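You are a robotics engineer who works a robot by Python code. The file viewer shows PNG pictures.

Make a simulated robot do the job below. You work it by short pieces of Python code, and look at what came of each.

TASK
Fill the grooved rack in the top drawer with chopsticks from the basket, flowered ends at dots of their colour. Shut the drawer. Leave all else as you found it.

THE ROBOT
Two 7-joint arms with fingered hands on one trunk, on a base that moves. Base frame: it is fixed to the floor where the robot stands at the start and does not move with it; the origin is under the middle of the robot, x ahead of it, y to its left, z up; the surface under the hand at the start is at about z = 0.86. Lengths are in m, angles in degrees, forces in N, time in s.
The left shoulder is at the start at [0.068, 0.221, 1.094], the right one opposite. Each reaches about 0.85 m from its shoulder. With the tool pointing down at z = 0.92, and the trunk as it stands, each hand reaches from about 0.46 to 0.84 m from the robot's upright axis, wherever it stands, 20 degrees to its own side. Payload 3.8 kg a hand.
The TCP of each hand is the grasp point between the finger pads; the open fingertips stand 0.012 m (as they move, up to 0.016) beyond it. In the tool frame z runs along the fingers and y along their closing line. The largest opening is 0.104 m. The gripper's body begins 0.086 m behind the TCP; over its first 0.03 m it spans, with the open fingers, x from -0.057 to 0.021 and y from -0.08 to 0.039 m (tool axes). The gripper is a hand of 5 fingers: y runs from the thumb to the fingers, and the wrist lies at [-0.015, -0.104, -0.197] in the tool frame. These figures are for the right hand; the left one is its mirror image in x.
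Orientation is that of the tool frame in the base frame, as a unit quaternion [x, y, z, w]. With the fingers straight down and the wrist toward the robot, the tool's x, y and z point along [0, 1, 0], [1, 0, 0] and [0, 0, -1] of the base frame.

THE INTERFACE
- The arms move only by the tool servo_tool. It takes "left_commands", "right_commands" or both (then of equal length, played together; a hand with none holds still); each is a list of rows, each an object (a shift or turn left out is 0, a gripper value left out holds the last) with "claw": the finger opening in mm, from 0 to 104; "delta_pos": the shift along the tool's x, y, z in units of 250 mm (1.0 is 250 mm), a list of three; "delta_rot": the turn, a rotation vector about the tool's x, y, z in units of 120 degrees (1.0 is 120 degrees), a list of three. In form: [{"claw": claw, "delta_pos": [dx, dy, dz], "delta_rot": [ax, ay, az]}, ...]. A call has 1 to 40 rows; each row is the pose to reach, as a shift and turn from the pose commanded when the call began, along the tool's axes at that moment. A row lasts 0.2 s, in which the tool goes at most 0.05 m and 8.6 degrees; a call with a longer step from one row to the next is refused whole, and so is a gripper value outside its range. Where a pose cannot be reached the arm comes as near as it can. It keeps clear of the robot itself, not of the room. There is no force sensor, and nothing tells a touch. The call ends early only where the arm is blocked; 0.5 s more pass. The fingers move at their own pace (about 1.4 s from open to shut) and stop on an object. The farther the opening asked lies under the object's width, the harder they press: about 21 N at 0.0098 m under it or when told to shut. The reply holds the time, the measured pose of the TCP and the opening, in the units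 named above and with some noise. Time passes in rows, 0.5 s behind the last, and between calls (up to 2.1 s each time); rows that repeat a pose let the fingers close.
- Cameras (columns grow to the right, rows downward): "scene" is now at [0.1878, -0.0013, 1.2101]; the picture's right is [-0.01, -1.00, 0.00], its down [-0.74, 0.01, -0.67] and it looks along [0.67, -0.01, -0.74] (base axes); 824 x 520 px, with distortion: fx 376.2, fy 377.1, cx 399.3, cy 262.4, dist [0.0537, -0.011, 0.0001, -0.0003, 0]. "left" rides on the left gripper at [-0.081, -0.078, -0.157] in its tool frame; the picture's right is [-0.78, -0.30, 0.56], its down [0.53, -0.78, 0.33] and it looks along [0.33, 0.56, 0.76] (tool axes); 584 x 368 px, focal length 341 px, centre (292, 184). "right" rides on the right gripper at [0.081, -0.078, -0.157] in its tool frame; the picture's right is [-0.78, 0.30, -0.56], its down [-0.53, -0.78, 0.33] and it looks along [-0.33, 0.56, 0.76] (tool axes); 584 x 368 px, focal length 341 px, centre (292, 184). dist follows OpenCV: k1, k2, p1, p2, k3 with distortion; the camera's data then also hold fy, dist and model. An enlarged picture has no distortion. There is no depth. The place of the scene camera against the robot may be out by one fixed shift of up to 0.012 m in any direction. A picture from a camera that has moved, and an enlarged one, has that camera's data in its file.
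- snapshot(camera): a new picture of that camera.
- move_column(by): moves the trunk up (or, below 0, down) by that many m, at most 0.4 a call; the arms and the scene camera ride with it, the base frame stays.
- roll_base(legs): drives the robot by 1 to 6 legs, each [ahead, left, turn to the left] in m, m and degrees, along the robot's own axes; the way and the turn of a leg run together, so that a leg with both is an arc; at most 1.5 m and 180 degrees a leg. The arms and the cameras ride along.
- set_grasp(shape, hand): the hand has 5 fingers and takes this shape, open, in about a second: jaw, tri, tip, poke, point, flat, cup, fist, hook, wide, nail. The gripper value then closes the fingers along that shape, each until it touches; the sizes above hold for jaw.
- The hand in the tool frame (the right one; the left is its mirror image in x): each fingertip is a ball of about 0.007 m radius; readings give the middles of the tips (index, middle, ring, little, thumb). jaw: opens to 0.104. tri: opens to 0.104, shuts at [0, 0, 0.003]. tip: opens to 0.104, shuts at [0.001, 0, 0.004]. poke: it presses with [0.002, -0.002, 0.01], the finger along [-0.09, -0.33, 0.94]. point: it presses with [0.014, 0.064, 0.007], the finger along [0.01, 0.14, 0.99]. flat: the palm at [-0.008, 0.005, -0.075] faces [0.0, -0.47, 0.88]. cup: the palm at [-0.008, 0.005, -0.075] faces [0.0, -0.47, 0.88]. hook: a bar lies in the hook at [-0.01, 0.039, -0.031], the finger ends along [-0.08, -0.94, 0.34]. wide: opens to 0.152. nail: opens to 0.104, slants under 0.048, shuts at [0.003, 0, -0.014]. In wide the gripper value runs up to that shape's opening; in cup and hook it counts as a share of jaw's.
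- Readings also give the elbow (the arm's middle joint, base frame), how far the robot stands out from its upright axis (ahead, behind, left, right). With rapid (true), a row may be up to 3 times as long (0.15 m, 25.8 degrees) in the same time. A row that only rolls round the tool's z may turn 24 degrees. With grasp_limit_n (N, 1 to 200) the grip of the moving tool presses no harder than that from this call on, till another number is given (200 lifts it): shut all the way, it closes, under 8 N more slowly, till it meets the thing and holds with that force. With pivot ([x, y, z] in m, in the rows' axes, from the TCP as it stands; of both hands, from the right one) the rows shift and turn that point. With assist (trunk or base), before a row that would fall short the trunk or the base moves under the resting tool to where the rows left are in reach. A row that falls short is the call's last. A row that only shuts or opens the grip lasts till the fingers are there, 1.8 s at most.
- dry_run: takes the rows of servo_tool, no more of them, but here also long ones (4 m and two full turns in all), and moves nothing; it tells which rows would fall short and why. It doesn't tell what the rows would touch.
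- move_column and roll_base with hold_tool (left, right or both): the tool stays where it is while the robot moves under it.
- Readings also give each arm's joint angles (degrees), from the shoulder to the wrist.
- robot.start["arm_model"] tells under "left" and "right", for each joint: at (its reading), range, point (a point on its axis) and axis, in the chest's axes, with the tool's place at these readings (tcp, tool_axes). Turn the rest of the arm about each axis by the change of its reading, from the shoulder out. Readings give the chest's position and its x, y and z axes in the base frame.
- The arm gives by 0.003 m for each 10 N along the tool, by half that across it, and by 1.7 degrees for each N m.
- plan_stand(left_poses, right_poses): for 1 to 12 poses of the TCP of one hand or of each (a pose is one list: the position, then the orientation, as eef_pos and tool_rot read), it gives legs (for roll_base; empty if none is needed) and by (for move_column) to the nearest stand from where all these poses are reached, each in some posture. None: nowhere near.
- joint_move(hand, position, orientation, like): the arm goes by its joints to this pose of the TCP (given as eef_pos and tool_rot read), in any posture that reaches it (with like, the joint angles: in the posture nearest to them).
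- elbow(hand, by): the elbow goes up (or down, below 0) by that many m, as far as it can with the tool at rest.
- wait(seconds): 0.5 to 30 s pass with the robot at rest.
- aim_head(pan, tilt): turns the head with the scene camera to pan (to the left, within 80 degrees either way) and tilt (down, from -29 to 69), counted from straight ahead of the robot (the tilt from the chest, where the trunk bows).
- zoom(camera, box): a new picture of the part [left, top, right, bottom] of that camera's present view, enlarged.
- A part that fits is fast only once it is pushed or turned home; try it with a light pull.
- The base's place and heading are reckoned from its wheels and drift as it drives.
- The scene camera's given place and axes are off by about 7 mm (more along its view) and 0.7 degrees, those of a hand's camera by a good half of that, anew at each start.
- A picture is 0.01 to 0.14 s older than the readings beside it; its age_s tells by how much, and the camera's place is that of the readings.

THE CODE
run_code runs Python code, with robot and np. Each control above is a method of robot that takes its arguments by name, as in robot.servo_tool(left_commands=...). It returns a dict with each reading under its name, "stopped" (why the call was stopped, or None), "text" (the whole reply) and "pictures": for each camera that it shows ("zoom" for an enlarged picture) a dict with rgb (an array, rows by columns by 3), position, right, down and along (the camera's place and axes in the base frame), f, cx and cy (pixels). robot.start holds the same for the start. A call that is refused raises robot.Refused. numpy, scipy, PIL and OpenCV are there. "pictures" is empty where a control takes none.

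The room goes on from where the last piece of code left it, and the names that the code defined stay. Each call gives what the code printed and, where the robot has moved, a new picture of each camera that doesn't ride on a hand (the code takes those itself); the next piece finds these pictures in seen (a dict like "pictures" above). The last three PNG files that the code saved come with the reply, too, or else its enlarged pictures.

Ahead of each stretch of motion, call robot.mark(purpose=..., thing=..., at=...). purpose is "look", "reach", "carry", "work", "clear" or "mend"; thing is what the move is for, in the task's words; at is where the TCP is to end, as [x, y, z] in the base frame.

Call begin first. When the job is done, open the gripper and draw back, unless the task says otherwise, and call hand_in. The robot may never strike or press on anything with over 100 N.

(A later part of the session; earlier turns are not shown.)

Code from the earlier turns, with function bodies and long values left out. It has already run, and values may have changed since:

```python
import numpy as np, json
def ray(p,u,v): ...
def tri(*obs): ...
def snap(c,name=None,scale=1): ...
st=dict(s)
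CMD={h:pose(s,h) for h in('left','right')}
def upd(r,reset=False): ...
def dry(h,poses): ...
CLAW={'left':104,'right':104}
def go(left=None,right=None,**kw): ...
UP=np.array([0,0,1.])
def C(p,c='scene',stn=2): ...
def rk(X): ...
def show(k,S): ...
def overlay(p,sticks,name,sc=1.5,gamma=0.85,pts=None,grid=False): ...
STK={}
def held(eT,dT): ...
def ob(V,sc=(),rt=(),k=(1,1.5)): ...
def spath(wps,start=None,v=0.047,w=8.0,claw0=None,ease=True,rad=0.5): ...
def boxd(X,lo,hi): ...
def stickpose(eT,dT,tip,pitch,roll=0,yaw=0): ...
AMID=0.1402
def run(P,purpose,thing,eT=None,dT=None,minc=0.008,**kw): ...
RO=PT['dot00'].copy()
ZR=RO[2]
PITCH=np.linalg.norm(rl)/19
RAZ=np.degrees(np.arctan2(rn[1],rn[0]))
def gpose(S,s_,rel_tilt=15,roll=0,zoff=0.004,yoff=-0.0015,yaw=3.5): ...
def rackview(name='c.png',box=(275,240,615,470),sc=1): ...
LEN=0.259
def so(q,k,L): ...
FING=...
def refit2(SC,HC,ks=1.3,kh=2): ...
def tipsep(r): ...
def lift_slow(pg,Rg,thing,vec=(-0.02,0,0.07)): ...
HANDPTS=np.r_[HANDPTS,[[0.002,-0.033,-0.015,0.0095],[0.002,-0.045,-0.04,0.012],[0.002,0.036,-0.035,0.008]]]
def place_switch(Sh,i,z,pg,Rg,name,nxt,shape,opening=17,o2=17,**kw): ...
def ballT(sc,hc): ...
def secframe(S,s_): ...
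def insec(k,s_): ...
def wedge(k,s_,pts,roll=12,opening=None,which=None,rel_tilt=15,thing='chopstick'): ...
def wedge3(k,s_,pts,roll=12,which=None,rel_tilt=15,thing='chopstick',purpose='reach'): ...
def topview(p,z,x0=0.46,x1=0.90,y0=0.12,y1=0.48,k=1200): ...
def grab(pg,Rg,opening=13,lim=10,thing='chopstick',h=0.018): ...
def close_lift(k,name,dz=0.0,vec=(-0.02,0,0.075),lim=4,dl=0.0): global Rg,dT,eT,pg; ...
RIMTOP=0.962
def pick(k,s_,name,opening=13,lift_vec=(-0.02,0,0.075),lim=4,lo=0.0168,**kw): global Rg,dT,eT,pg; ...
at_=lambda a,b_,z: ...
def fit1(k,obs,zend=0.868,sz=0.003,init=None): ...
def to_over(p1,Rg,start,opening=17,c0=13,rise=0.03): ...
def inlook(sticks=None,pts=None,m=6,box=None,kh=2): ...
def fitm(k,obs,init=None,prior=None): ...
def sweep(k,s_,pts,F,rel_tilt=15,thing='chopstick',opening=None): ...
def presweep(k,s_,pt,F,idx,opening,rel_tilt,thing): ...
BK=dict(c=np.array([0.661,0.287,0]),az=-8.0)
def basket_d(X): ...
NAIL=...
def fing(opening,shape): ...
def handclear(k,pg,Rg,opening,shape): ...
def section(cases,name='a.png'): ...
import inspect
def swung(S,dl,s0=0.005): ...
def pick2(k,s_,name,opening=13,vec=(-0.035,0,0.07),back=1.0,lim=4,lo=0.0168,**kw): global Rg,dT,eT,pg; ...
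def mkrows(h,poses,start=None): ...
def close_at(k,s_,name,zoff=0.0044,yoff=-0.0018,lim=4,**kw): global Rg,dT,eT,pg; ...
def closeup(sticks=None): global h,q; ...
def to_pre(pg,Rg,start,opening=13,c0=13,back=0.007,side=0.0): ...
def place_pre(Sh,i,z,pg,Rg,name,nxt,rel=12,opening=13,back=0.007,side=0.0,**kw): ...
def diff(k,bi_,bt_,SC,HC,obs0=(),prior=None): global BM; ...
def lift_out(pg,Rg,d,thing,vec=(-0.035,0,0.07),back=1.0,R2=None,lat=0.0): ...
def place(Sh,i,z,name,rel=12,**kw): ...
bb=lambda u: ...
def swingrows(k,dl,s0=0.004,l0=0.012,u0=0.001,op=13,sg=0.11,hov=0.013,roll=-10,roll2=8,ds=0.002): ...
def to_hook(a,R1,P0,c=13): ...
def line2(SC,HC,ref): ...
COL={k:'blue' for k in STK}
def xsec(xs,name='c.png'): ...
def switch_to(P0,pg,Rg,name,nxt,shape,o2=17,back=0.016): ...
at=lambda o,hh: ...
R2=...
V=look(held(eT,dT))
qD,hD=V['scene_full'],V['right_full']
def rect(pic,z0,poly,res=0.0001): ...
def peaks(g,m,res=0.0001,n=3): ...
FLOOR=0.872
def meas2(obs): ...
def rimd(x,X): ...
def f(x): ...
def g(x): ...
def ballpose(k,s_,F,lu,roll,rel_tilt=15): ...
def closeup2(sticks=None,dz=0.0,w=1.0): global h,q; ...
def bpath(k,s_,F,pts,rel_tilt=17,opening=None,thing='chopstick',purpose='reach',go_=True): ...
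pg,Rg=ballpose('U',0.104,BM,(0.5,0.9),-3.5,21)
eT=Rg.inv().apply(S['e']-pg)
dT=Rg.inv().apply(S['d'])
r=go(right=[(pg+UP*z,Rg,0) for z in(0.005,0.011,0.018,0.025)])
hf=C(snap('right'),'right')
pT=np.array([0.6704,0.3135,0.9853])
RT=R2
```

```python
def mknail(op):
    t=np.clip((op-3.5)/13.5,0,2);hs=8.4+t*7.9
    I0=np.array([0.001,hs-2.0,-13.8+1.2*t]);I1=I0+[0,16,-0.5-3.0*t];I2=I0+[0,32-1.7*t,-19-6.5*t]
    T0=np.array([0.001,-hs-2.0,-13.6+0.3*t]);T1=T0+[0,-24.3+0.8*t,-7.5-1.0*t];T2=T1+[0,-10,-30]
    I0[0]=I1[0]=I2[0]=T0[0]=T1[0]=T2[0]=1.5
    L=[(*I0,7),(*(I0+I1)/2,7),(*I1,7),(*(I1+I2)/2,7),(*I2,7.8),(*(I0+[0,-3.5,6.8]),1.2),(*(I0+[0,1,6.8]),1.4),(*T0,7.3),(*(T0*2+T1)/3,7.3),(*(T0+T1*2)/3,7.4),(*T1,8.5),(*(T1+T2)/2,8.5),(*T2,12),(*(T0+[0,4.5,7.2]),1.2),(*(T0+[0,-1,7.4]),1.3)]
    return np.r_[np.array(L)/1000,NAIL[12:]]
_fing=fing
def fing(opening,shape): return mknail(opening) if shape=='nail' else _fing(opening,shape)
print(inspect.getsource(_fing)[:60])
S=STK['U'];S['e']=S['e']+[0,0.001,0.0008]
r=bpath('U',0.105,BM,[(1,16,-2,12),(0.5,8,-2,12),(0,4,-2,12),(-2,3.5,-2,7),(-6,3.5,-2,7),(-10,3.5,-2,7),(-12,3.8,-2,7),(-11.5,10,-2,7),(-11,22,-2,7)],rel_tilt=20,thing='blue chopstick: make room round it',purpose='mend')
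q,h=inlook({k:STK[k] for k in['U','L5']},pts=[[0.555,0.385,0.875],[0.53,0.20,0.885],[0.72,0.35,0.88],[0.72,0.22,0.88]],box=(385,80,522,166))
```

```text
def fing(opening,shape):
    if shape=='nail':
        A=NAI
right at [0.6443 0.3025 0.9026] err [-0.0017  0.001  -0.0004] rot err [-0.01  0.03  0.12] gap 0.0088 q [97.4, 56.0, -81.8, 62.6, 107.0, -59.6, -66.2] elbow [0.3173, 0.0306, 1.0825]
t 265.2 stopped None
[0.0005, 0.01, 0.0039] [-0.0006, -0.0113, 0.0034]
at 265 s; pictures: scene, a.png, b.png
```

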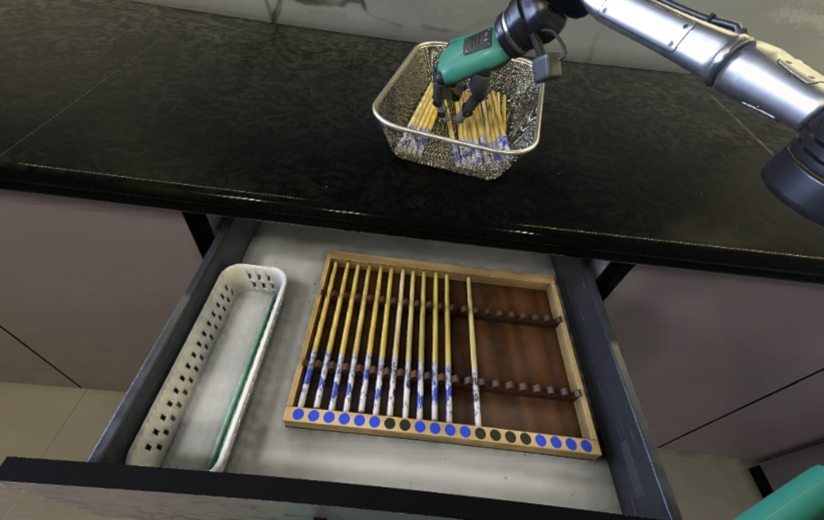

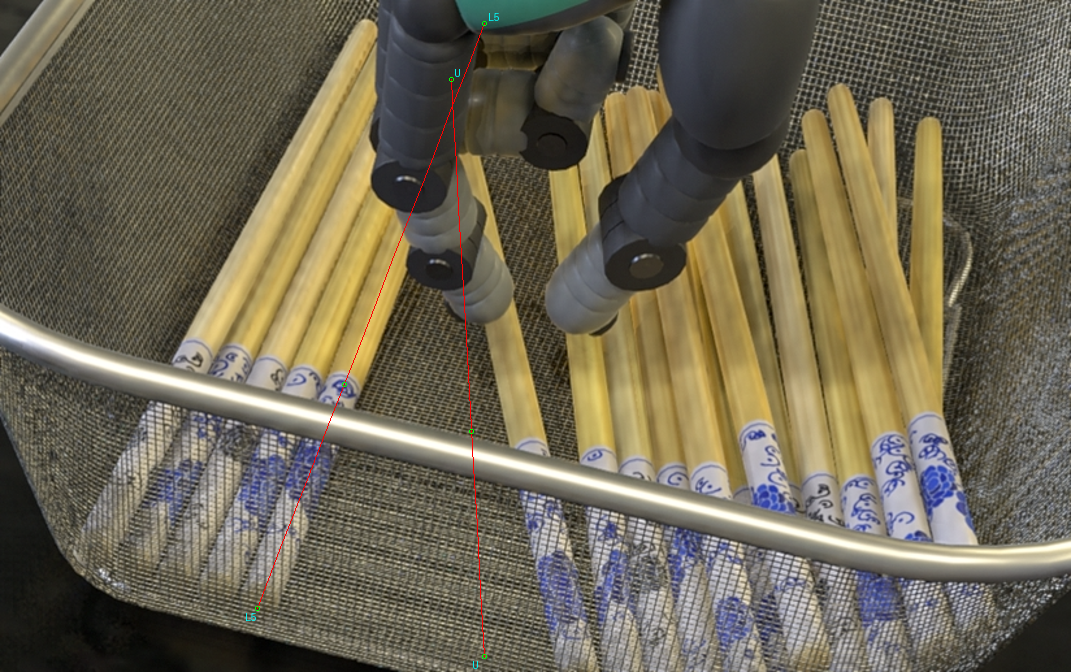

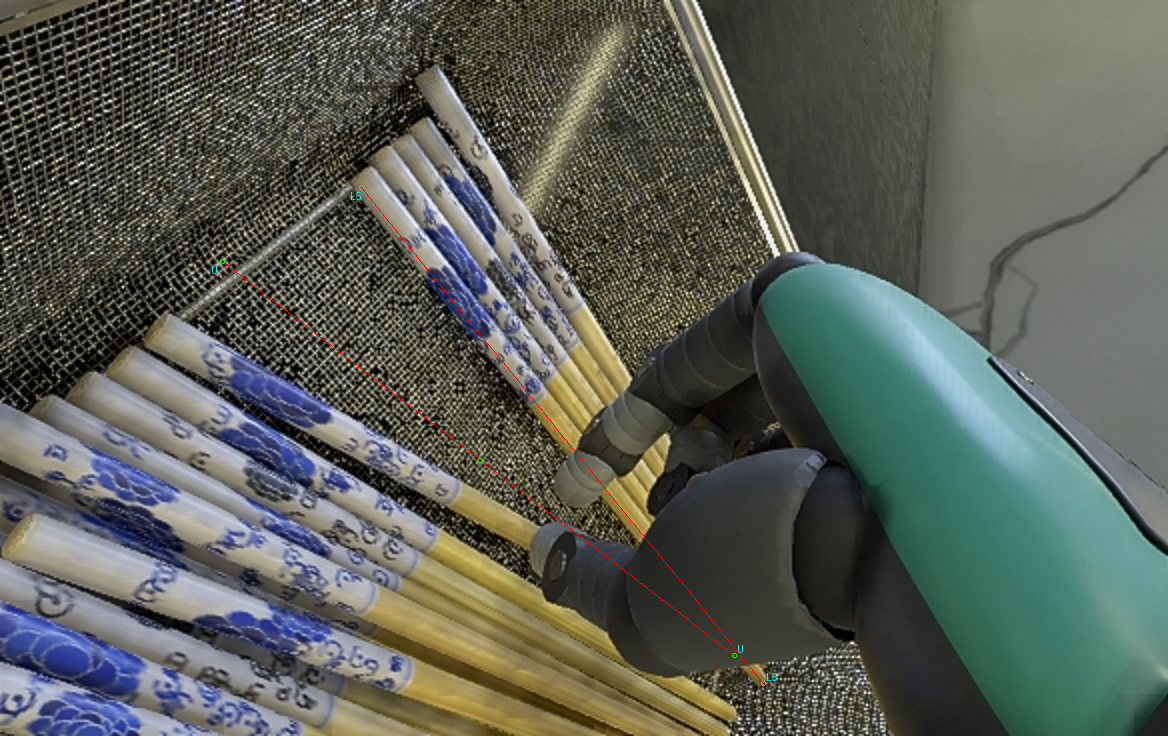

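```python
lowp=lambda e,d:[(d[2]+0.02)/0.006]
fitm('U',so(q,1.3,[('s',531,449),('o',503,335),('o',472,165),('o',573,650)])+so(h,2,[('e',155,330),('s',455,493),('o',525,532)]),prior=lowp)
fitm('W',so(q,1.3,[('s',597,457),('o',584,340),('o',563,180)])+so(h,2,[('e',117,361),('s',432,540),('t',729,717)]))
fitm('X',so(q,1.3,[('s',637,468),('o',625,350),('o',597,150)])+so(h,2,[('e',78,385),('s',414,564)]),prior=lowp)
fitm('H',so(q,1.3,[('s',673,474),('t',615,99)])+so(h,2,[('e',40,406),('s',398,586)]))
fitm('V1',so(q,1.3,[('s',708,472),('t',638,93)])+so(h,2,[('s',372,602),('o',20,440),('o',600,705)]))
fitm('Q',so(q,1.3,[('s',757,431),('o',710,250)])+so(h,2,[('e',14,538),('s',408,677),('o',540,722)]))
for k,dy in(('H2',-0.0195),('V2',-0.019),('V3',-0.018),('V4',-0.016),('V5',-0.016),('R',-0.015),('S',-0.016)): STK[k]['e']=STK[k]['e']+[0,dy,0]
def nailpose(k,s_,roll,tilt,op,lat=0.0,low=None,yaw=0):
    """nail pinch with the lower fingertip just on the floor"""
    S=STK[k];X0,l,u=secframe(S,s_);_,R=gpose(S,s_,yaw=yaw,roll=roll,rel_tilt=tilt);A=mknail(op)[:15]
    mid=(A[0,:3]+A[7,:3])/2;p=X0+l*lat-R.apply(mid);zt=R.apply([0,0,1.]);zmin=((p+R.apply(A[:,:3]))[:,2]-A[:,3]).min()
    dz=(FLOOR if low is None else low)-zmin;return p+UP*dz,R,dz
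for s_ in(0.10,0.113):
    print(s_,{a:(float(b[0]),float(b[1])) for a,b in insec('U',s_).items()})
    for ro in(-8,-12,-16):
        for lat in(0,0.002):
            p_,R_,dz=nailpose('U',s_,ro,18,9,lat);print(' ',ro,lat,'mid above stick %.1f'%(dz*1000),handclear('U',p_,R_,9,'nail'))
    print(dry('right',[(p_+UP*0.03,R_,9),(p_,R_,9)]).split('\n')[0][:140])
```

```text
U end [0.5411 0.2819 0.8784] az 8.8 pitch -0.8 L 0.2590 cost 3.6 tip [0.797  0.3218 0.8747]
W end [0.5407 0.273  0.8759] az 5.2 pitch 0.7 L 0.2590 cost 1.6 tip [0.7986 0.2965 0.879 ]
X end [0.5378 0.2649 0.8802] az 4.8 pitch -1.0 L 0.2590 cost 2.4 tip [0.7958 0.2868 0.8757]
H end [0.5357 0.2579 0.8807] az 5.1 pitch -0.4 L 0.2590 cost 0.9 tip [0.7937 0.2812 0.8789]
V1 end [0.5272 0.2501 0.8854] az 5.9 pitch -0.1 L 0.2590 cost 0.1 tip [0.7848 0.2768 0.8851]
Q end [0.5455 0.2382 0.8871] az 7.3 pitch -0.4 L 0.2590 cost 0.1 tip [0.8024 0.2709 0.8853]
0.1 {'W': (-15.2, 0.2), 'X': (-23.7, 1.4), 'L5': (39.8, -0.5), 'V1': (-35.4, 8.3), 'H': (-29.9, 3.0)}
  -8 0 mid above stick 4.7 {'W': '-3.2', 'Q': '2.9', 'X': '-0.8', 'L5': '1.8', 'V1': '-2.6', 'H': '0.5', 'basket': '31(4)'}
  -8 0.002 mid above stick 4.7 {'W': '-2.0', 'X': '0.3', 'L5': '0.1', 'V1': '-2.2', 'H': '1.3', 'basket': '29(4)'}
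  -12 0 mid above stick 6.3 {'W': '-2.1', 'X': '2.0', 'L5': '0.7', 'V1': '1.4', 'basket': '30(4)'}
  -12 0.002 mid above stick 6.3 {'W': '-0.5', 'L4': '3.0', 'X': '2.9', 'L5': '0.2', 'V1': '1.8', 'basket': '28(4)'}
  -16 0 mid above stick 8.2 {'W': '0.4', 'L5': '0.0', 'basket': '29(4)'}
  -16 0.002 mid above stick 8.2 {'W': '1.3', 'L4': '2.4', 'L5': '-0.5', 'basket': '27(4)'}
every row is in reach
0.113 {'W': (-16.1, 0.5), 'X': (-24.6, 1.4), 'L5': (36.2, 0.2), 'V1': (-36.1, 8.5), 'H': (-30.8, 3.1)}
  -8 0 mid above stick 4.9 {'W': '-2.8', 'L4': '2.6', 'X': '-0.0', 'L5': '-1.5', 'V1': '-2.4', 'H': '1.0', 'basket': '27(4)'}
  -8 0.002 mid above stick 4.9 {'W': '-1.5', 'L4': '1.3', 'X': '1.1', 'L5': '-3.3', 'V1': '-1.8', 'H': '1.8', 'basket': '26(4)'}
  -12 0 mid above stick 6.4 {'W': '-1.5', 'L4': '1.6', 'X': '2.7', 'L5': '-1.3', 'V1': '1.6', 'basket': '26(4)'}
  -12 0.002 mid above stick 6.4 {'W': '0.3', 'L4': '0.3', 'L5': '-3.2', 'V1': '2.1', 'basket': '24(4)'}
  -16 0 mid above stick 8.3 {'W': '0.6', 'L4': '1.1', 'L5': '-1.1', 'basket': '25(4)'}
  -16 0.002 mid above stick 8.3 {'W': '1.8', 'L4': '-0.3', 'L5': '-2.9', 'basket': '23(4)'}
every row is in reach
at 265 s; pictures: scene
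```

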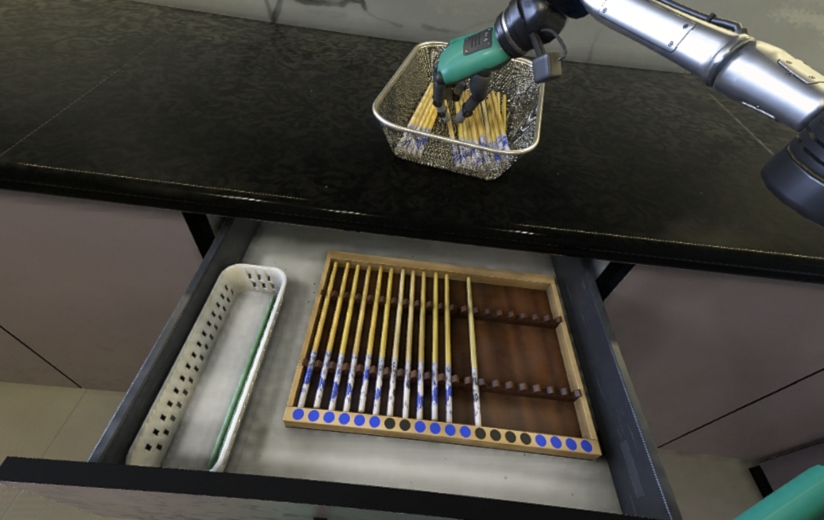

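```python
for k in STK: show(k,STK[k])
print(COL)
q,h=inlook({k:STK[k] for k in ['L1','L2','L3','L4','L5','U','W','X','H']})
snap('scene','c.png')
print(CMD['right'][0],CMD['right'][1].as_quat(),st['right_joint angles'])
```

```text
U end [0.5411 0.2819 0.8784] az 8.8 pitch -0.8 L 0.2590 cost 3.6 tip [0.797  0.3218 0.8747]
W end [0.5407 0.273  0.8759] az 5.2 pitch 0.7 L 0.2590 cost 1.6 tip [0.7986 0.2965 0.879 ]
Q end [0.5455 0.2382 0.8871] az 7.3 pitch -0.4 L 0.2590 cost 0.1 tip [0.8024 0.2709 0.8853]
R end [0.5388 0.2132 0.8898] az 4.4 pitch -2.0 L 0.2590 cost 2.5 tip [0.7969 0.2331 0.8808]
Y end [0.5408 0.2348 0.8769] az -4.0 pitch 1.8 L 0.2590 cost 0.3 tip [0.799  0.2166 0.8852]
Z end [0.5363 0.229  0.8779] az -5.7 pitch 1.4 L 0.2590 cost 0.1 tip [0.7939 0.2032 0.8841]
L1 end [0.546  0.3806 0.8856] az -8.0 pitch -0.6 L 0.2590 cost 1.7 tip [0.8025 0.3446 0.883 ]
L2 end [0.5575 0.3726 0.8779] az -7.9 pitch 1.0 L 0.2590 cost 2.1 tip [0.814  0.337  0.8826]
L3 end [0.5567 0.364  0.8762] az -7.7 pitch 1.6 L 0.2590 cost 2.5 tip [0.8132 0.3292 0.8833]
L4 end [0.5547 0.3548 0.8764] az -7.0 pitch 1.3 L 0.2590 cost 2.0 tip [0.8117 0.3231 0.8825]
X end [0.5378 0.2649 0.8802] az 4.8 pitch -1.0 L 0.2590 cost 2.4 tip [0.7958 0.2868 0.8757]
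L5 end [0.5555 0.3458 0.8732] az -6.7 pitch 2.4 L 0.2590 cost 1.8 tip [0.8125 0.3157 0.8839]
S end [0.5419 0.2038 0.8901] az 4.8 pitch -1.4 L 0.2590 cost 1.0 tip [0.8    0.2252 0.8836]
V5 end [0.528  0.2212 0.8859] az 3.7 pitch -2.4 L 0.2590 cost 3.6 tip [0.7862 0.238  0.8751]
V2 end [0.5337 0.2399 0.8813] az 4.6 pitch -1.2 L 0.2590 cost 3.3 tip [0.7917 0.2609 0.8759]
V3 end [0.536  0.2328 0.8815] az 4.7 pitch -1.0 L 0.2590 cost 0.0 tip [0.7941 0.254  0.8768]
V4 end [0.5342 0.2283 0.8812] az 4.3 pitch -1.0 L 0.2590 cost 4.5 tip [0.7924 0.2479 0.8764]
V1 end [0.5272 0.2501 0.8854] az 5.9 pitch -0.1 L 0.2590 cost 0.1 tip [0.7848 0.2768 0.8851]
H end [0.5357 0.2579 0.8807] az 5.1 pitch -0.4 L 0.2590 cost 0.9 tip [0.7937 0.2812 0.8789]
H2 end [0.5361 0.248  0.8809] az 4.6 pitch -1.2 L 0.2590 cost 0.0 tip [0.7942 0.2686 0.8756]
{'G': 'blue', 'U': 'blue', 'W': 'blue', 'Q': 'blue', 'R': 'blue', 'Y': 'black', 'Z': 'blue', 'L1': 'black', 'L2': 'blue', 'L3': 'black', 'L4': 'blue', 'X': 'black', 'L5': 'blue', 'S': 'blue', 'V5': 'blue', 'V2': 'blue', 'V3': 'black', 'V4': 'black', 'V1': 'blue', 'H': 'blue', 'H2': 'blue'}
[0.646  0.3015 0.903 ] [-0.013   0.986  -0.0161  0.1652] [97.4, 56.0, -81.8, 62.6, 107.0, -59.6, -66.2]
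at 265 s; pictures: a.png, b.png, c.png
```

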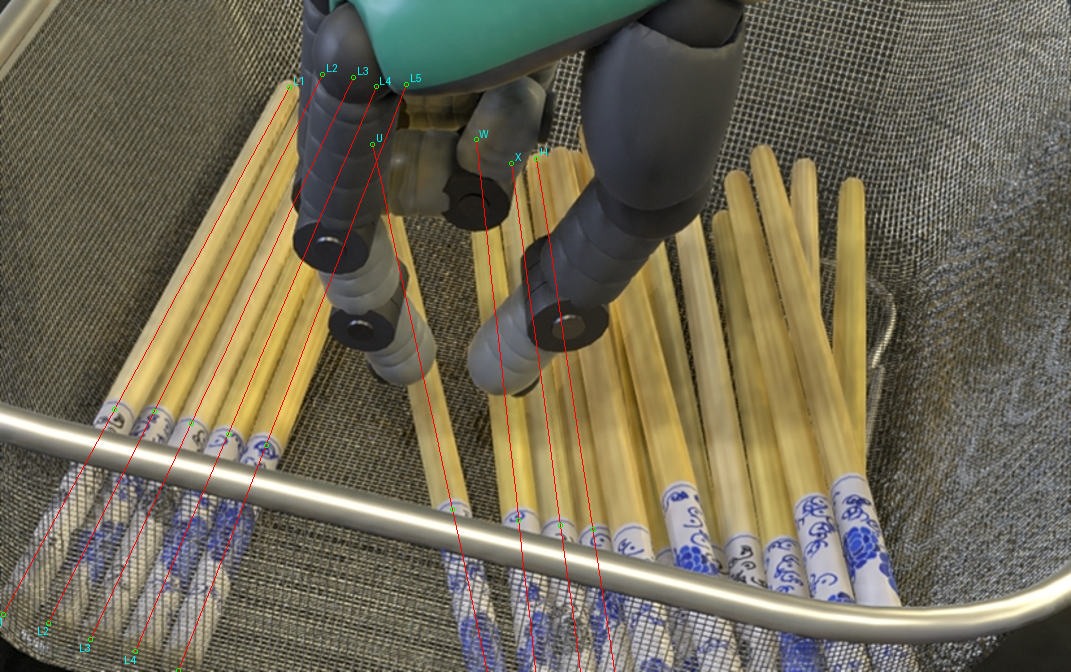

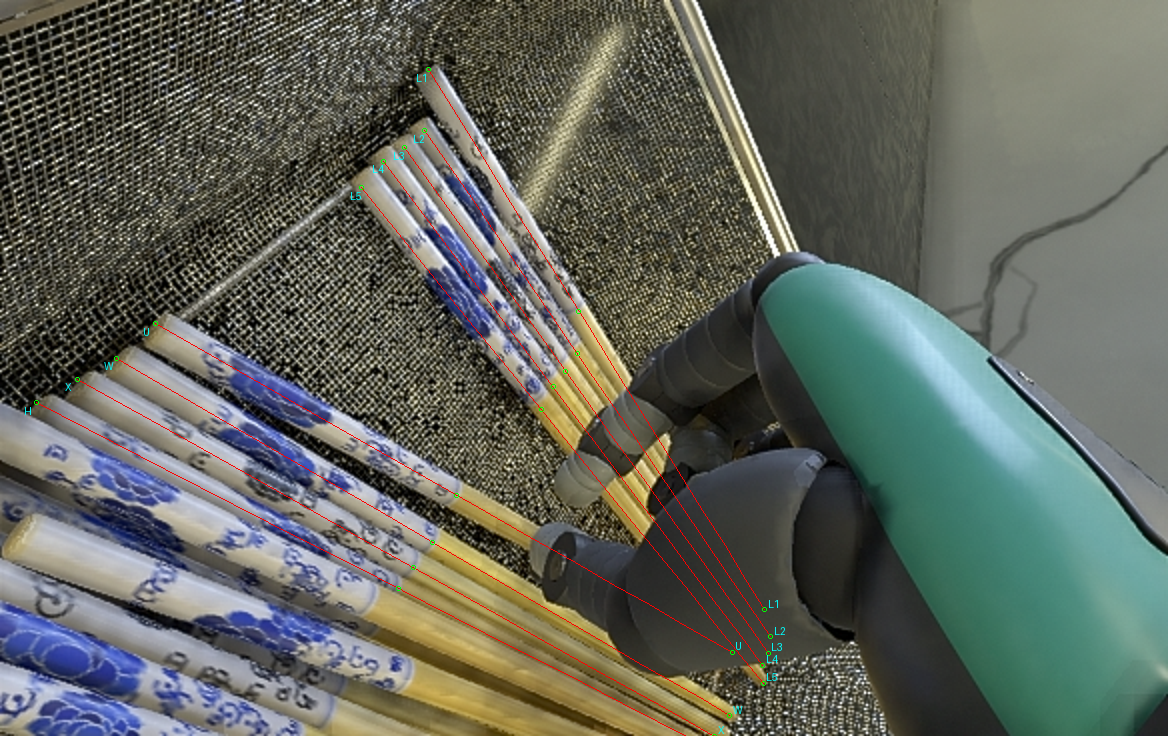

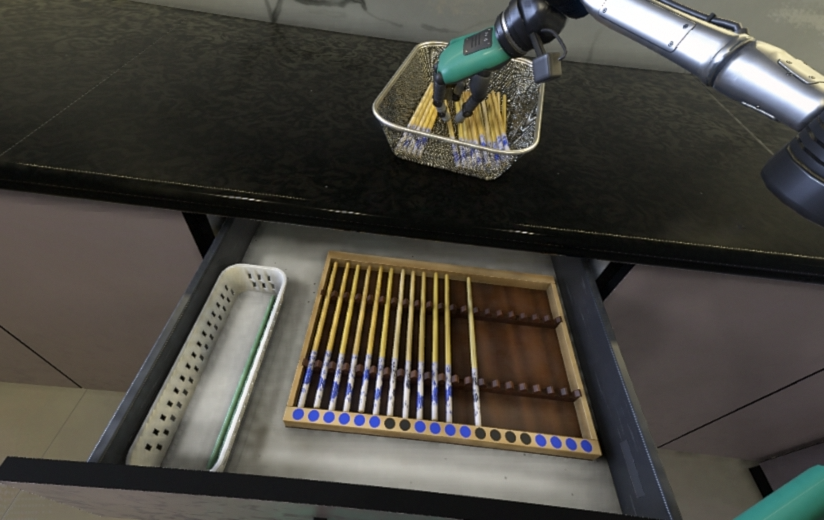

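```python
print((HANDPTS*1000).round(0));print((NAIL*1000).round(0));print(RAZ,BK,RIMTOP)
qq=rackview('c.png',box=(440,250,660,470),sc=1.2)
```

```text
[[  81.  -78. -157.   30.]
 [  40.  -90. -160.   15.]
 [ -15. -104. -197.   50.]
 [ -15.  -80. -150.   40.]
 [   0.  -50. -110.   28.]
 [ -35.  -50. -110.   25.]
 [   5.   15.  -80.   20.]
 [ -40.   12.  -80.   20.]
 [   0.  -40.  -60.   17.]
 [   0.  -33.  -40.   11.]
 [   0.  -22.  -12.    9.]
 [   0.   24.  -40.   10.]
 [   0.   18.  -12.    9.]
 [ -12.   12.  -30.    9.]
 [ -30.   10.  -35.    9.]
 [ -45.   10.  -45.    9.]
 [   0.   15.    4.    8.]
 [   0.  -17.    4.    9.]
 [   2.  -33.  -15.   10.]
 [   2.  -45.  -40.   12.]
 [   2.   36.  -35.    8.]]
[[  2.  17. -13.   8.]
 [  2.  25. -16.   8.]
 [  2.  34. -20.   8.]
 [  2.  40. -32.   8.]
 [  2.  45. -43.   8.]
 [  2.  15.  -6.   2.]
 [  2. -18. -15.   8.]
 [  2. -27. -15.   8.]
 [  2. -38. -15.  10.]
 [  2. -44. -30.   9.]
 [  2. -50. -45.  12.]
 [  2. -14.  -8.   2.]
 [-12.  28. -28.   9.]
 [-12.   8. -26.   9.]
 [-30.  25. -33.   9.]
 [-30.   6. -32.   9.]]
3.7421447685436617 {'c': array([0.661, 0.287, 0.   ]), 'az': -8.0} 0.962
at 265 s; pictures: c.png
```

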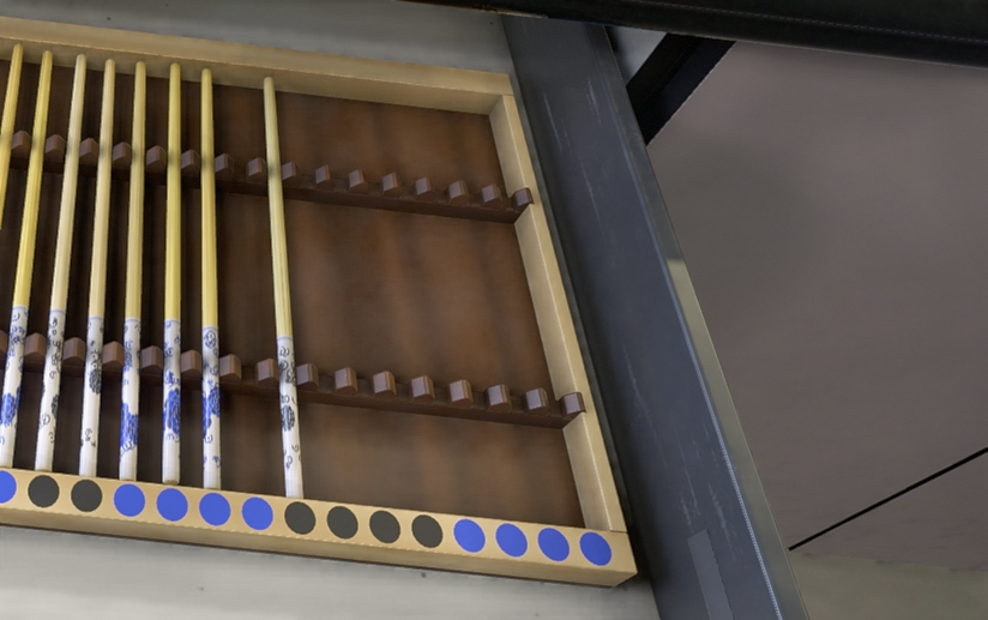

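```python
print(RO,ZR); print(FING)
def onz(p,u,v,z,k=1.2):
    o,w=ray(p,(u+.5)/k-.5,(v+.5)/k-.5);return rk(o+w*(z-o[2])/w[2])
for z in (0.68,0.685,0.69,0.695):
    print(z,'dot19',onz(qq,596,549,z),'dot12',onz(qq,300,518,z),'inner top',onz(qq,503,95,z),'outer top',onz(qq,514,96,z),'near outer',onz(qq,636,571,z))
for z in (0.66,0.665,0.67,0.675,0.68): print(z,'inner bottom',onz(qq,489,117,z),'near outer bottom',onz(qq,612,586,z),'wall foot',onz(qq,657,618,z),onz(qq,500,15,z))
q2=rackview('a.png',box=(520,350,657,436),sc=1.3);q3=rackview('b.png',box=(500,250,637,336),sc=1.3)
```

```text
[0.2097 0.4437 0.6939] 0.693872859268151
[[ 0.      1.      0.004   0.0075  0.    ]
 [ 0.      1.     -0.004   0.0075  0.002 ]
 [ 0.      1.     -0.012   0.009   0.005 ]
 [ 0.      1.     -0.025   0.008   0.007 ]
 [ 0.      1.      0.009   0.003   0.003 ]
 [ 0.     -1.      0.004   0.0078  0.    ]
 [ 0.     -1.     -0.003   0.008   0.004 ]
 [ 0.     -1.     -0.011   0.0095  0.009 ]
 [ 0.     -1.     -0.025   0.009   0.016 ]
 [ 0.     -1.      0.012   0.003   0.004 ]]
0.68 dot19 [ 0.0049 -0.3859  0.68  ] dot12 [ 0.0049 -0.2427  0.68  ] inner top [ 0.2835 -0.3959  0.68  ] outer top [ 0.2837 -0.4032  0.68  ] near outer [-0.0033 -0.4032  0.68  ]
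0.685 dot19 [ 0.0032 -0.3832  0.685 ] dot12 [ 0.0032 -0.2413  0.685 ] inner top [ 0.2791 -0.3931  0.685 ] outer top [ 0.2794 -0.4003  0.685 ] near outer [-0.0049 -0.4002  0.685 ]
0.69 dot19 [ 0.0015 -0.3804  0.69  ] dot12 [ 0.0016 -0.2399  0.69  ] inner top [ 0.2748 -0.3902  0.69  ] outer top [ 0.275  -0.3974  0.69  ] near outer [-0.0065 -0.3973  0.69  ]
0.695 dot19 [-0.0001 -0.3777  0.695 ] dot12 [-0.0001 -0.2385  0.695 ] inner top [ 0.2705 -0.3874  0.695 ] outer top [ 0.2707 -0.3945  0.695 ] near outer [-0.0081 -0.3944  0.695 ]
0.66 inner bottom [ 0.2803 -0.3939  0.66  ] near outer bottom [-0.005  -0.4007  0.66  ] wall foot [-0.0174 -0.4193  0.66  ] [ 0.3761 -0.4201  0.66  ]
0.665 inner bottom [ 0.2761 -0.3912  0.665 ] near outer bottom [-0.0066 -0.3979  0.665 ] wall foot [-0.0188 -0.4164  0.665 ] [ 0.3711 -0.4171  0.665 ]
0.67 inner bottom [ 0.272  -0.3884  0.67  ] near outer bottom [-0.0081 -0.3951  0.67  ] wall foot [-0.0202 -0.4134  0.67  ] [ 0.3661 -0.4142  0.67  ]
0.675 inner bottom [ 0.2679 -0.3857  0.675 ] near outer bottom [-0.0096 -0.3923  0.675 ] wall foot [-0.0216 -0.4104  0.675 ] [ 0.3611 -0.4112  0.675 ]
0.68 inner bottom [ 0.2637 -0.383   0.68  ] near outer bottom [-0.0111 -0.3895  0.68  ] wall foot [-0.0231 -0.4075  0.68  ] [ 0.3561 -0.4082  0.68  ]
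at 265 s; pictures: a.png, b.png
```

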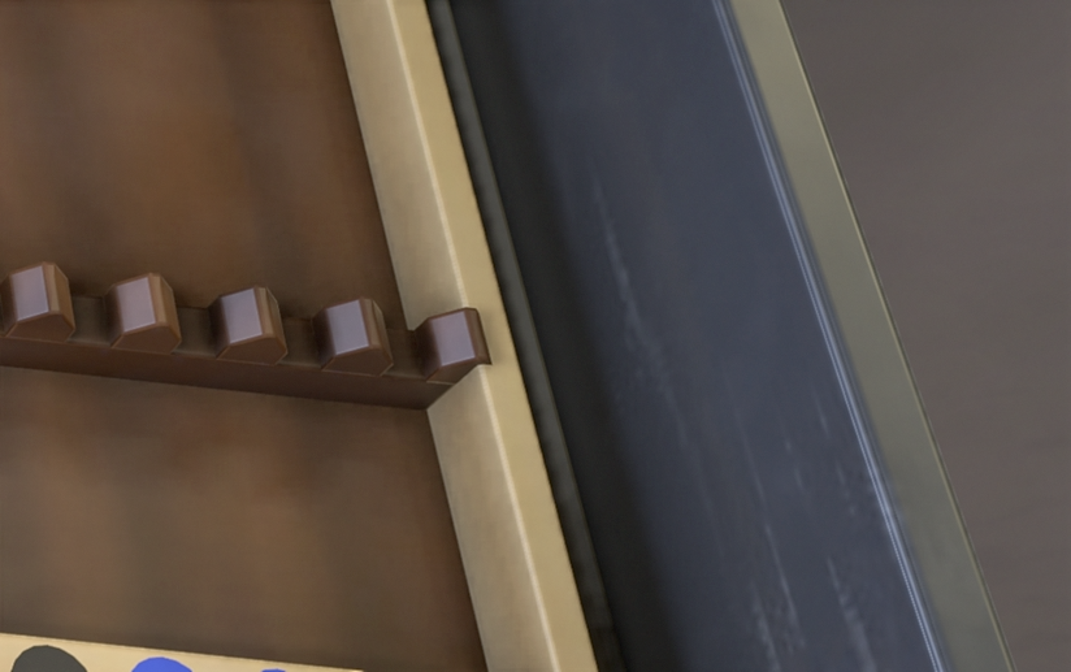

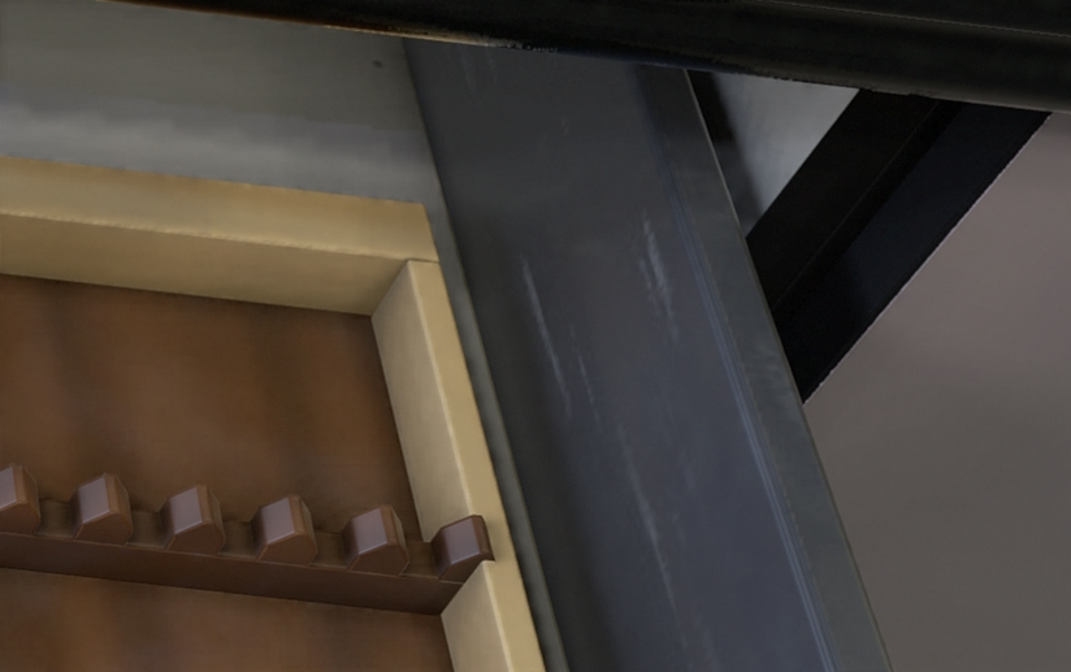

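```python
S0=dict(e=np.zeros(3),d=np.array([1.,0,0]),az=0,pt=0)
def nailhold(s_,tilt,h=0.004):
    _,R=gpose(S0,s_,rel_tilt=tilt,yaw=0);d=R.inv().apply([1.,0,0]);u=R.inv().apply(UP);mid=np.array([0.0015,-0.002,-0.0135])
    return mid-u*h-d*s_,d
for tilt in (12,18):
  e_,d_=nailhold(0.113,tilt)
  for i,roll in ((19,-35),(19,-28),(18,-12),(17,0)):
    p,R=stickpose(e_,d_,(AMID+LEN/2,-i*PITCH,0.690),-2,roll)
    A=np.r_[mknail(12),HANDPTS[:9]];Y=rk(p+R.apply(A[:,:3]));dw=boxd(Y,[-0.1,-0.44,0.65],[0.5,-0.414,0.75])-A[:,3]
    print(tilt,i,roll,'wall %.4f (%d) low %.4f'%(dw.min(),dw.argmin(),(Y[:,2]-A[:,3]).min()),dry('right',[(p+UP*0.2,R,None),(p,R,None)])[:260].replace('\n',' | '))
for u,v in((300,487),(450,531),(600,572)):
    o,w=ray(q,(u+.5)/1.3-.5,(v+.5)/1.3-.5);print(o+w*(0.9408-o[2])/w[2])
print(insec('U',0.045))
```

```text
12 19 -35 wall 0.0035 (10) low 0.6761 every row is in reach | right fingertips at the last pose, as now bent (base frame): [[0.361, 0.076, 0.677], [0.359, 0.098, 0.731], [0.374, 0.103, 0.74], [0.385, 0.107, 0.748], [0.364, 0.06, 0.69]]
12 19 -28 wall -0.0001 (10) low 0.6795 every row is in reach | right fingertips at the last pose, as now bent (base frame): [[0.361, 0.079, 0.677], [0.359, 0.094, 0.734], [0.375, 0.097, 0.744], [0.385, 0.1, 0.752], [0.364, 0.061, 0.688]]
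12 18 -12 wall 0.0060 (12) low 0.6876 every row is in reach | right fingertips at the last pose, as now bent (base frame): [[0.36, 0.103, 0.679], [0.359, 0.102, 0.737], [0.375, 0.102, 0.748], [0.385, 0.103, 0.756], [0.362, 0.083, 0.685]]
12 17 0 wall 0.0163 (12) low 0.6904 every row is in reach | right fingertips at the last pose, as now bent (base frame): [[0.358, 0.126, 0.681], [0.358, 0.113, 0.738], [0.374, 0.111, 0.748], [0.385, 0.11, 0.756], [0.361, 0.105, 0.683]]
18 19 -35 wall 0.0034 (10) low 0.6761 every row is in reach | right fingertips at the last pose, as now bent (base frame): [[0.363, 0.077, 0.677], [0.355, 0.098, 0.731], [0.369, 0.103, 0.742], [0.378, 0.108, 0.75], [0.365, 0.06, 0.69]]
18 19 -28 wall -0.0002 (10) low 0.6795 every row is in reach | right fingertips at the last pose, as now bent (base frame): [[0.363, 0.079, 0.678], [0.355, 0.093, 0.734], [0.369, 0.097, 0.745], [0.379, 0.1, 0.754], [0.365, 0.061, 0.689]]
18 18 -12 wall 0.0058 (12) low 0.6877 every row is in reach | right fingertips at the last pose, as now bent (base frame): [[0.362, 0.103, 0.68], [0.355, 0.102, 0.737], [0.369, 0.102, 0.749], [0.379, 0.103, 0.759], [0.364, 0.083, 0.685]]
18 17 0 wall 0.0163 (12) low 0.6906 every row is in reach | right fingertips at the last pose, as now bent (base frame): [[0.36, 0.126, 0.682], [0.354, 0.113, 0.738], [0.369, 0.111, 0.75], [0.379, 0.109, 0.759], [0.362, 0.105, 0.683]]
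[0.5119 0.3293 0.9408]
[0.5054 0.3032 0.9408]
[0.4999 0.2775 0.9408]
{'W': (np.float64(-11.7), np.float64(-1.3)), 'X': (np.float64(-19.9), np.float64(1.6)), 'V1': (np.float64(-32.6), np.float64(7.6)), 'H': (np.float64(-26.4), np.float64(2.5)), 'H2': (np.float64(-36.9), np.float64(2.0))}
at 265 s; pictures: scene
```

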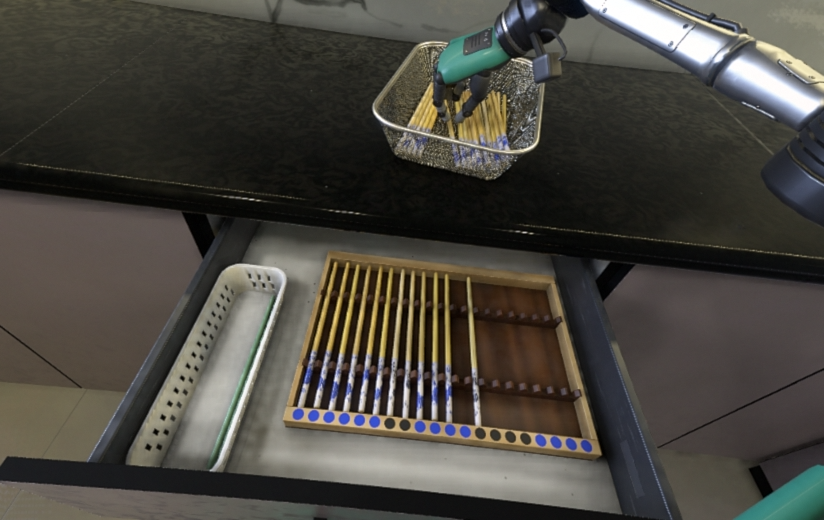

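```python
HOLD=0
def npose(k,s_,which,op,lu,roll,tilt=15,yaw=0):
    S=STK[k] if isinstance(k,str) else k;X0,l,u=secframe(S,s_);_,R=gpose(S,s_,roll=roll,rel_tilt=tilt,yaw=yaw);A=mknail(op)
    F={'t':A[7,:3],'i':A[0,:3],'m':(A[0,:3]+A[7,:3])/2}[which]
    return X0+l*lu[0]/1000+u*lu[1]/1000-R.apply(F),R
ph_,Rh_=npose('U',0.045,'t',10,(-4.5,19),-8,15)
p,R=CMD['right'];p1=np.array([0.612,0.303,0.948])
P=spath([(p+UP*0.015,R,8,0.02),(p1,Rh_,70,0.025)])
print(ph_,handclear('U',ph_,Rh_,10,'nail'),handclear('U',p1,Rh_,104,'tip'))
r=run(P,'reach','blue chopstick in the basket')
upd(robot.set_grasp(shape='nail',hand='right'));CLAW['right']=104
P=[(p1+(ph_-p1)*u,Rh_,c) for u,c in((0.04,85),(0.12,66),(0.25,48),(0.42,32),(0.6,20),(0.78,12),(0.92,10),(1,10))]
robot.mark(purpose='reach',thing='blue chopstick in the basket',at=[float(v) for v in ph_])
print(dry('right',P).split('\n')[0]);r=go(right=P);print(r['right_fingertips'])
closeup2({k:STK[k] for k in['U','W','L5']},dz=0.008)
```

```text
[0.5893 0.2973 0.8822] {'basket': '32(25)'} {'basket': '28(2)'}
4 rows {'hand-counter': 0.034, 'hand-rim': 0.039} every row is in reach
right at [0.6132 0.3034 0.9473] err [ 0.0012  0.0004 -0.0007] rot err [-0.17 -0.13 -0.  ] gap 0.0547 q [103.4, 54.2, -81.2, 63.2, 105.6, -74.2, -66.2] elbow [0.3207, 0.0356, 1.1024]
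t 266.5 stopped None
every row is in reach
right at [0.5896 0.2974 0.8805] err [ 0.0003  0.0001 -0.0017] rot err [-0.07 -0.01  0.01] gap 0.0139 q [97.2, 60.0, -84.0, 73.2, 105.7, -65.2, -64.7] elbow [0.3137, 0.0101, 1.0835]
t 269.8 stopped None
[[0.0024, 0.012, -0.0138], [-0.009, -0.004, -0.0482], [-0.0247, -0.0063, -0.0567], [-0.036, -0.0088, -0.0622], [0.0033, -0.0164, -0.0147]]
at 270 s; pictures: scene, a.png, b.png
```

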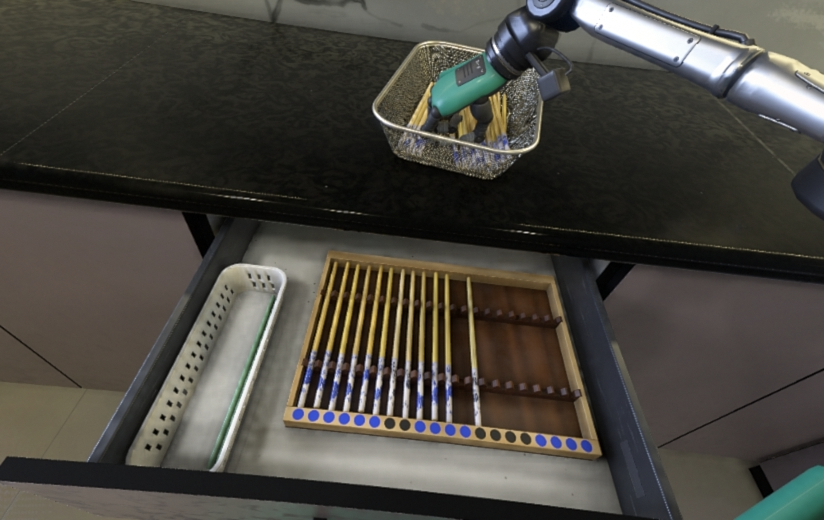

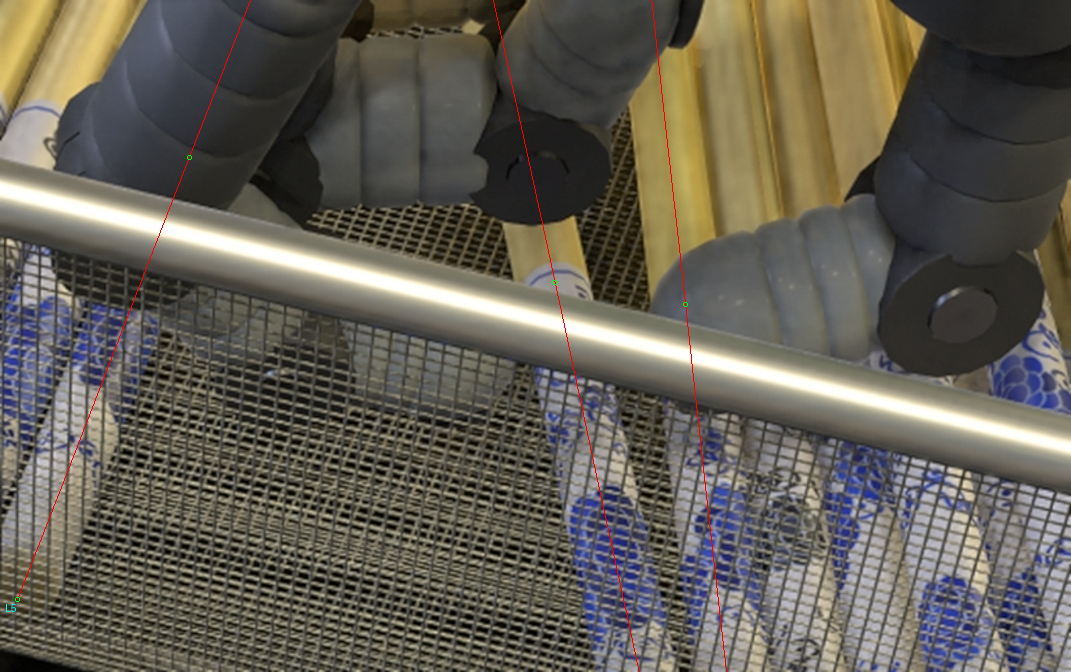

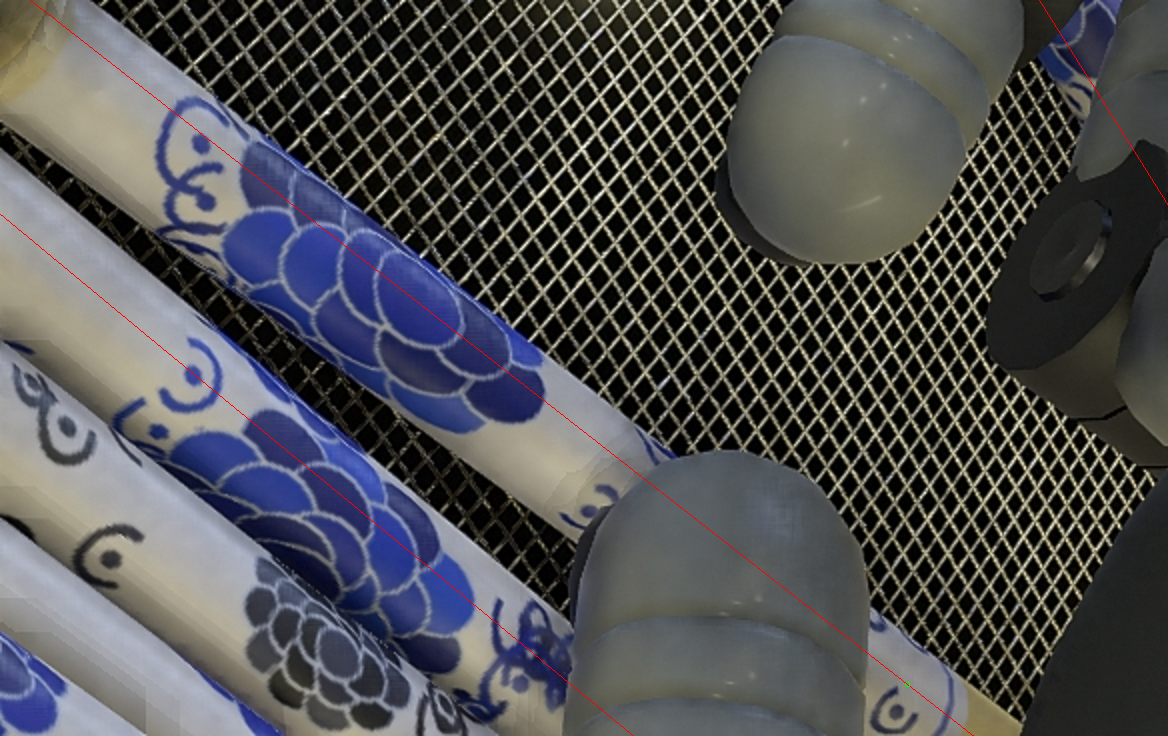

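```python
bi=ballT((455,352),(845,148));bt=ballT((715,318),(720,585));print(mknail(10)[[0,7],:3],mknail(13.9)[[0,7],:3])
SU=line2([(545,245),(580,385),(632,650)],[(40,70),(320,290),(590,475)],STK['U']);show('U',SU)
SW=line2([(668,150),(700,430),(728,650)],[(20,250),(300,490),(520,660)],STK['W']);show('W',SW)
p,R=CMD['right'];X0,l,u=secframe(SU,0.045)
for nm,X in(('idx',p+R.apply(bi)),('th',p+R.apply(bt)),('W',SW['e']+SW['d']*0.045)): print(nm,round((X-X0)@l*1000,1),round((X-X0)@u*1000,1))
closeup2({'U':SU,'W':SW},dz=0.008)
```

```text
[0.5848 0.3069 0.8917] [0.0011, 0.0011] tool [ 0.0002  0.0087 -0.0112]
[0.5909 0.281  0.8956] [0.0003, 0.0003] tool [-0.0018 -0.0181 -0.0109]
[[ 0.0015  0.0102 -0.0132]
 [ 0.0015 -0.0142 -0.0135]] [[ 0.0015  0.0125 -0.0129]
 [ 0.0015 -0.0165 -0.0134]]
U end [0.5414 0.2804 0.874 ] az 9.3 pitch 0.7 L 0.2590 cost 0.0 tip [0.7969 0.3222 0.8771]
W end [0.5407 0.2724 0.8752] az 5.3 pitch 0.1 L 0.2590 cost 0.0 tip [0.7986 0.2961 0.8755]
idx 19.2 17.2
th -7.4 21.0
W -11.0 0.8
at 270 s; pictures: a.png, b.png
```

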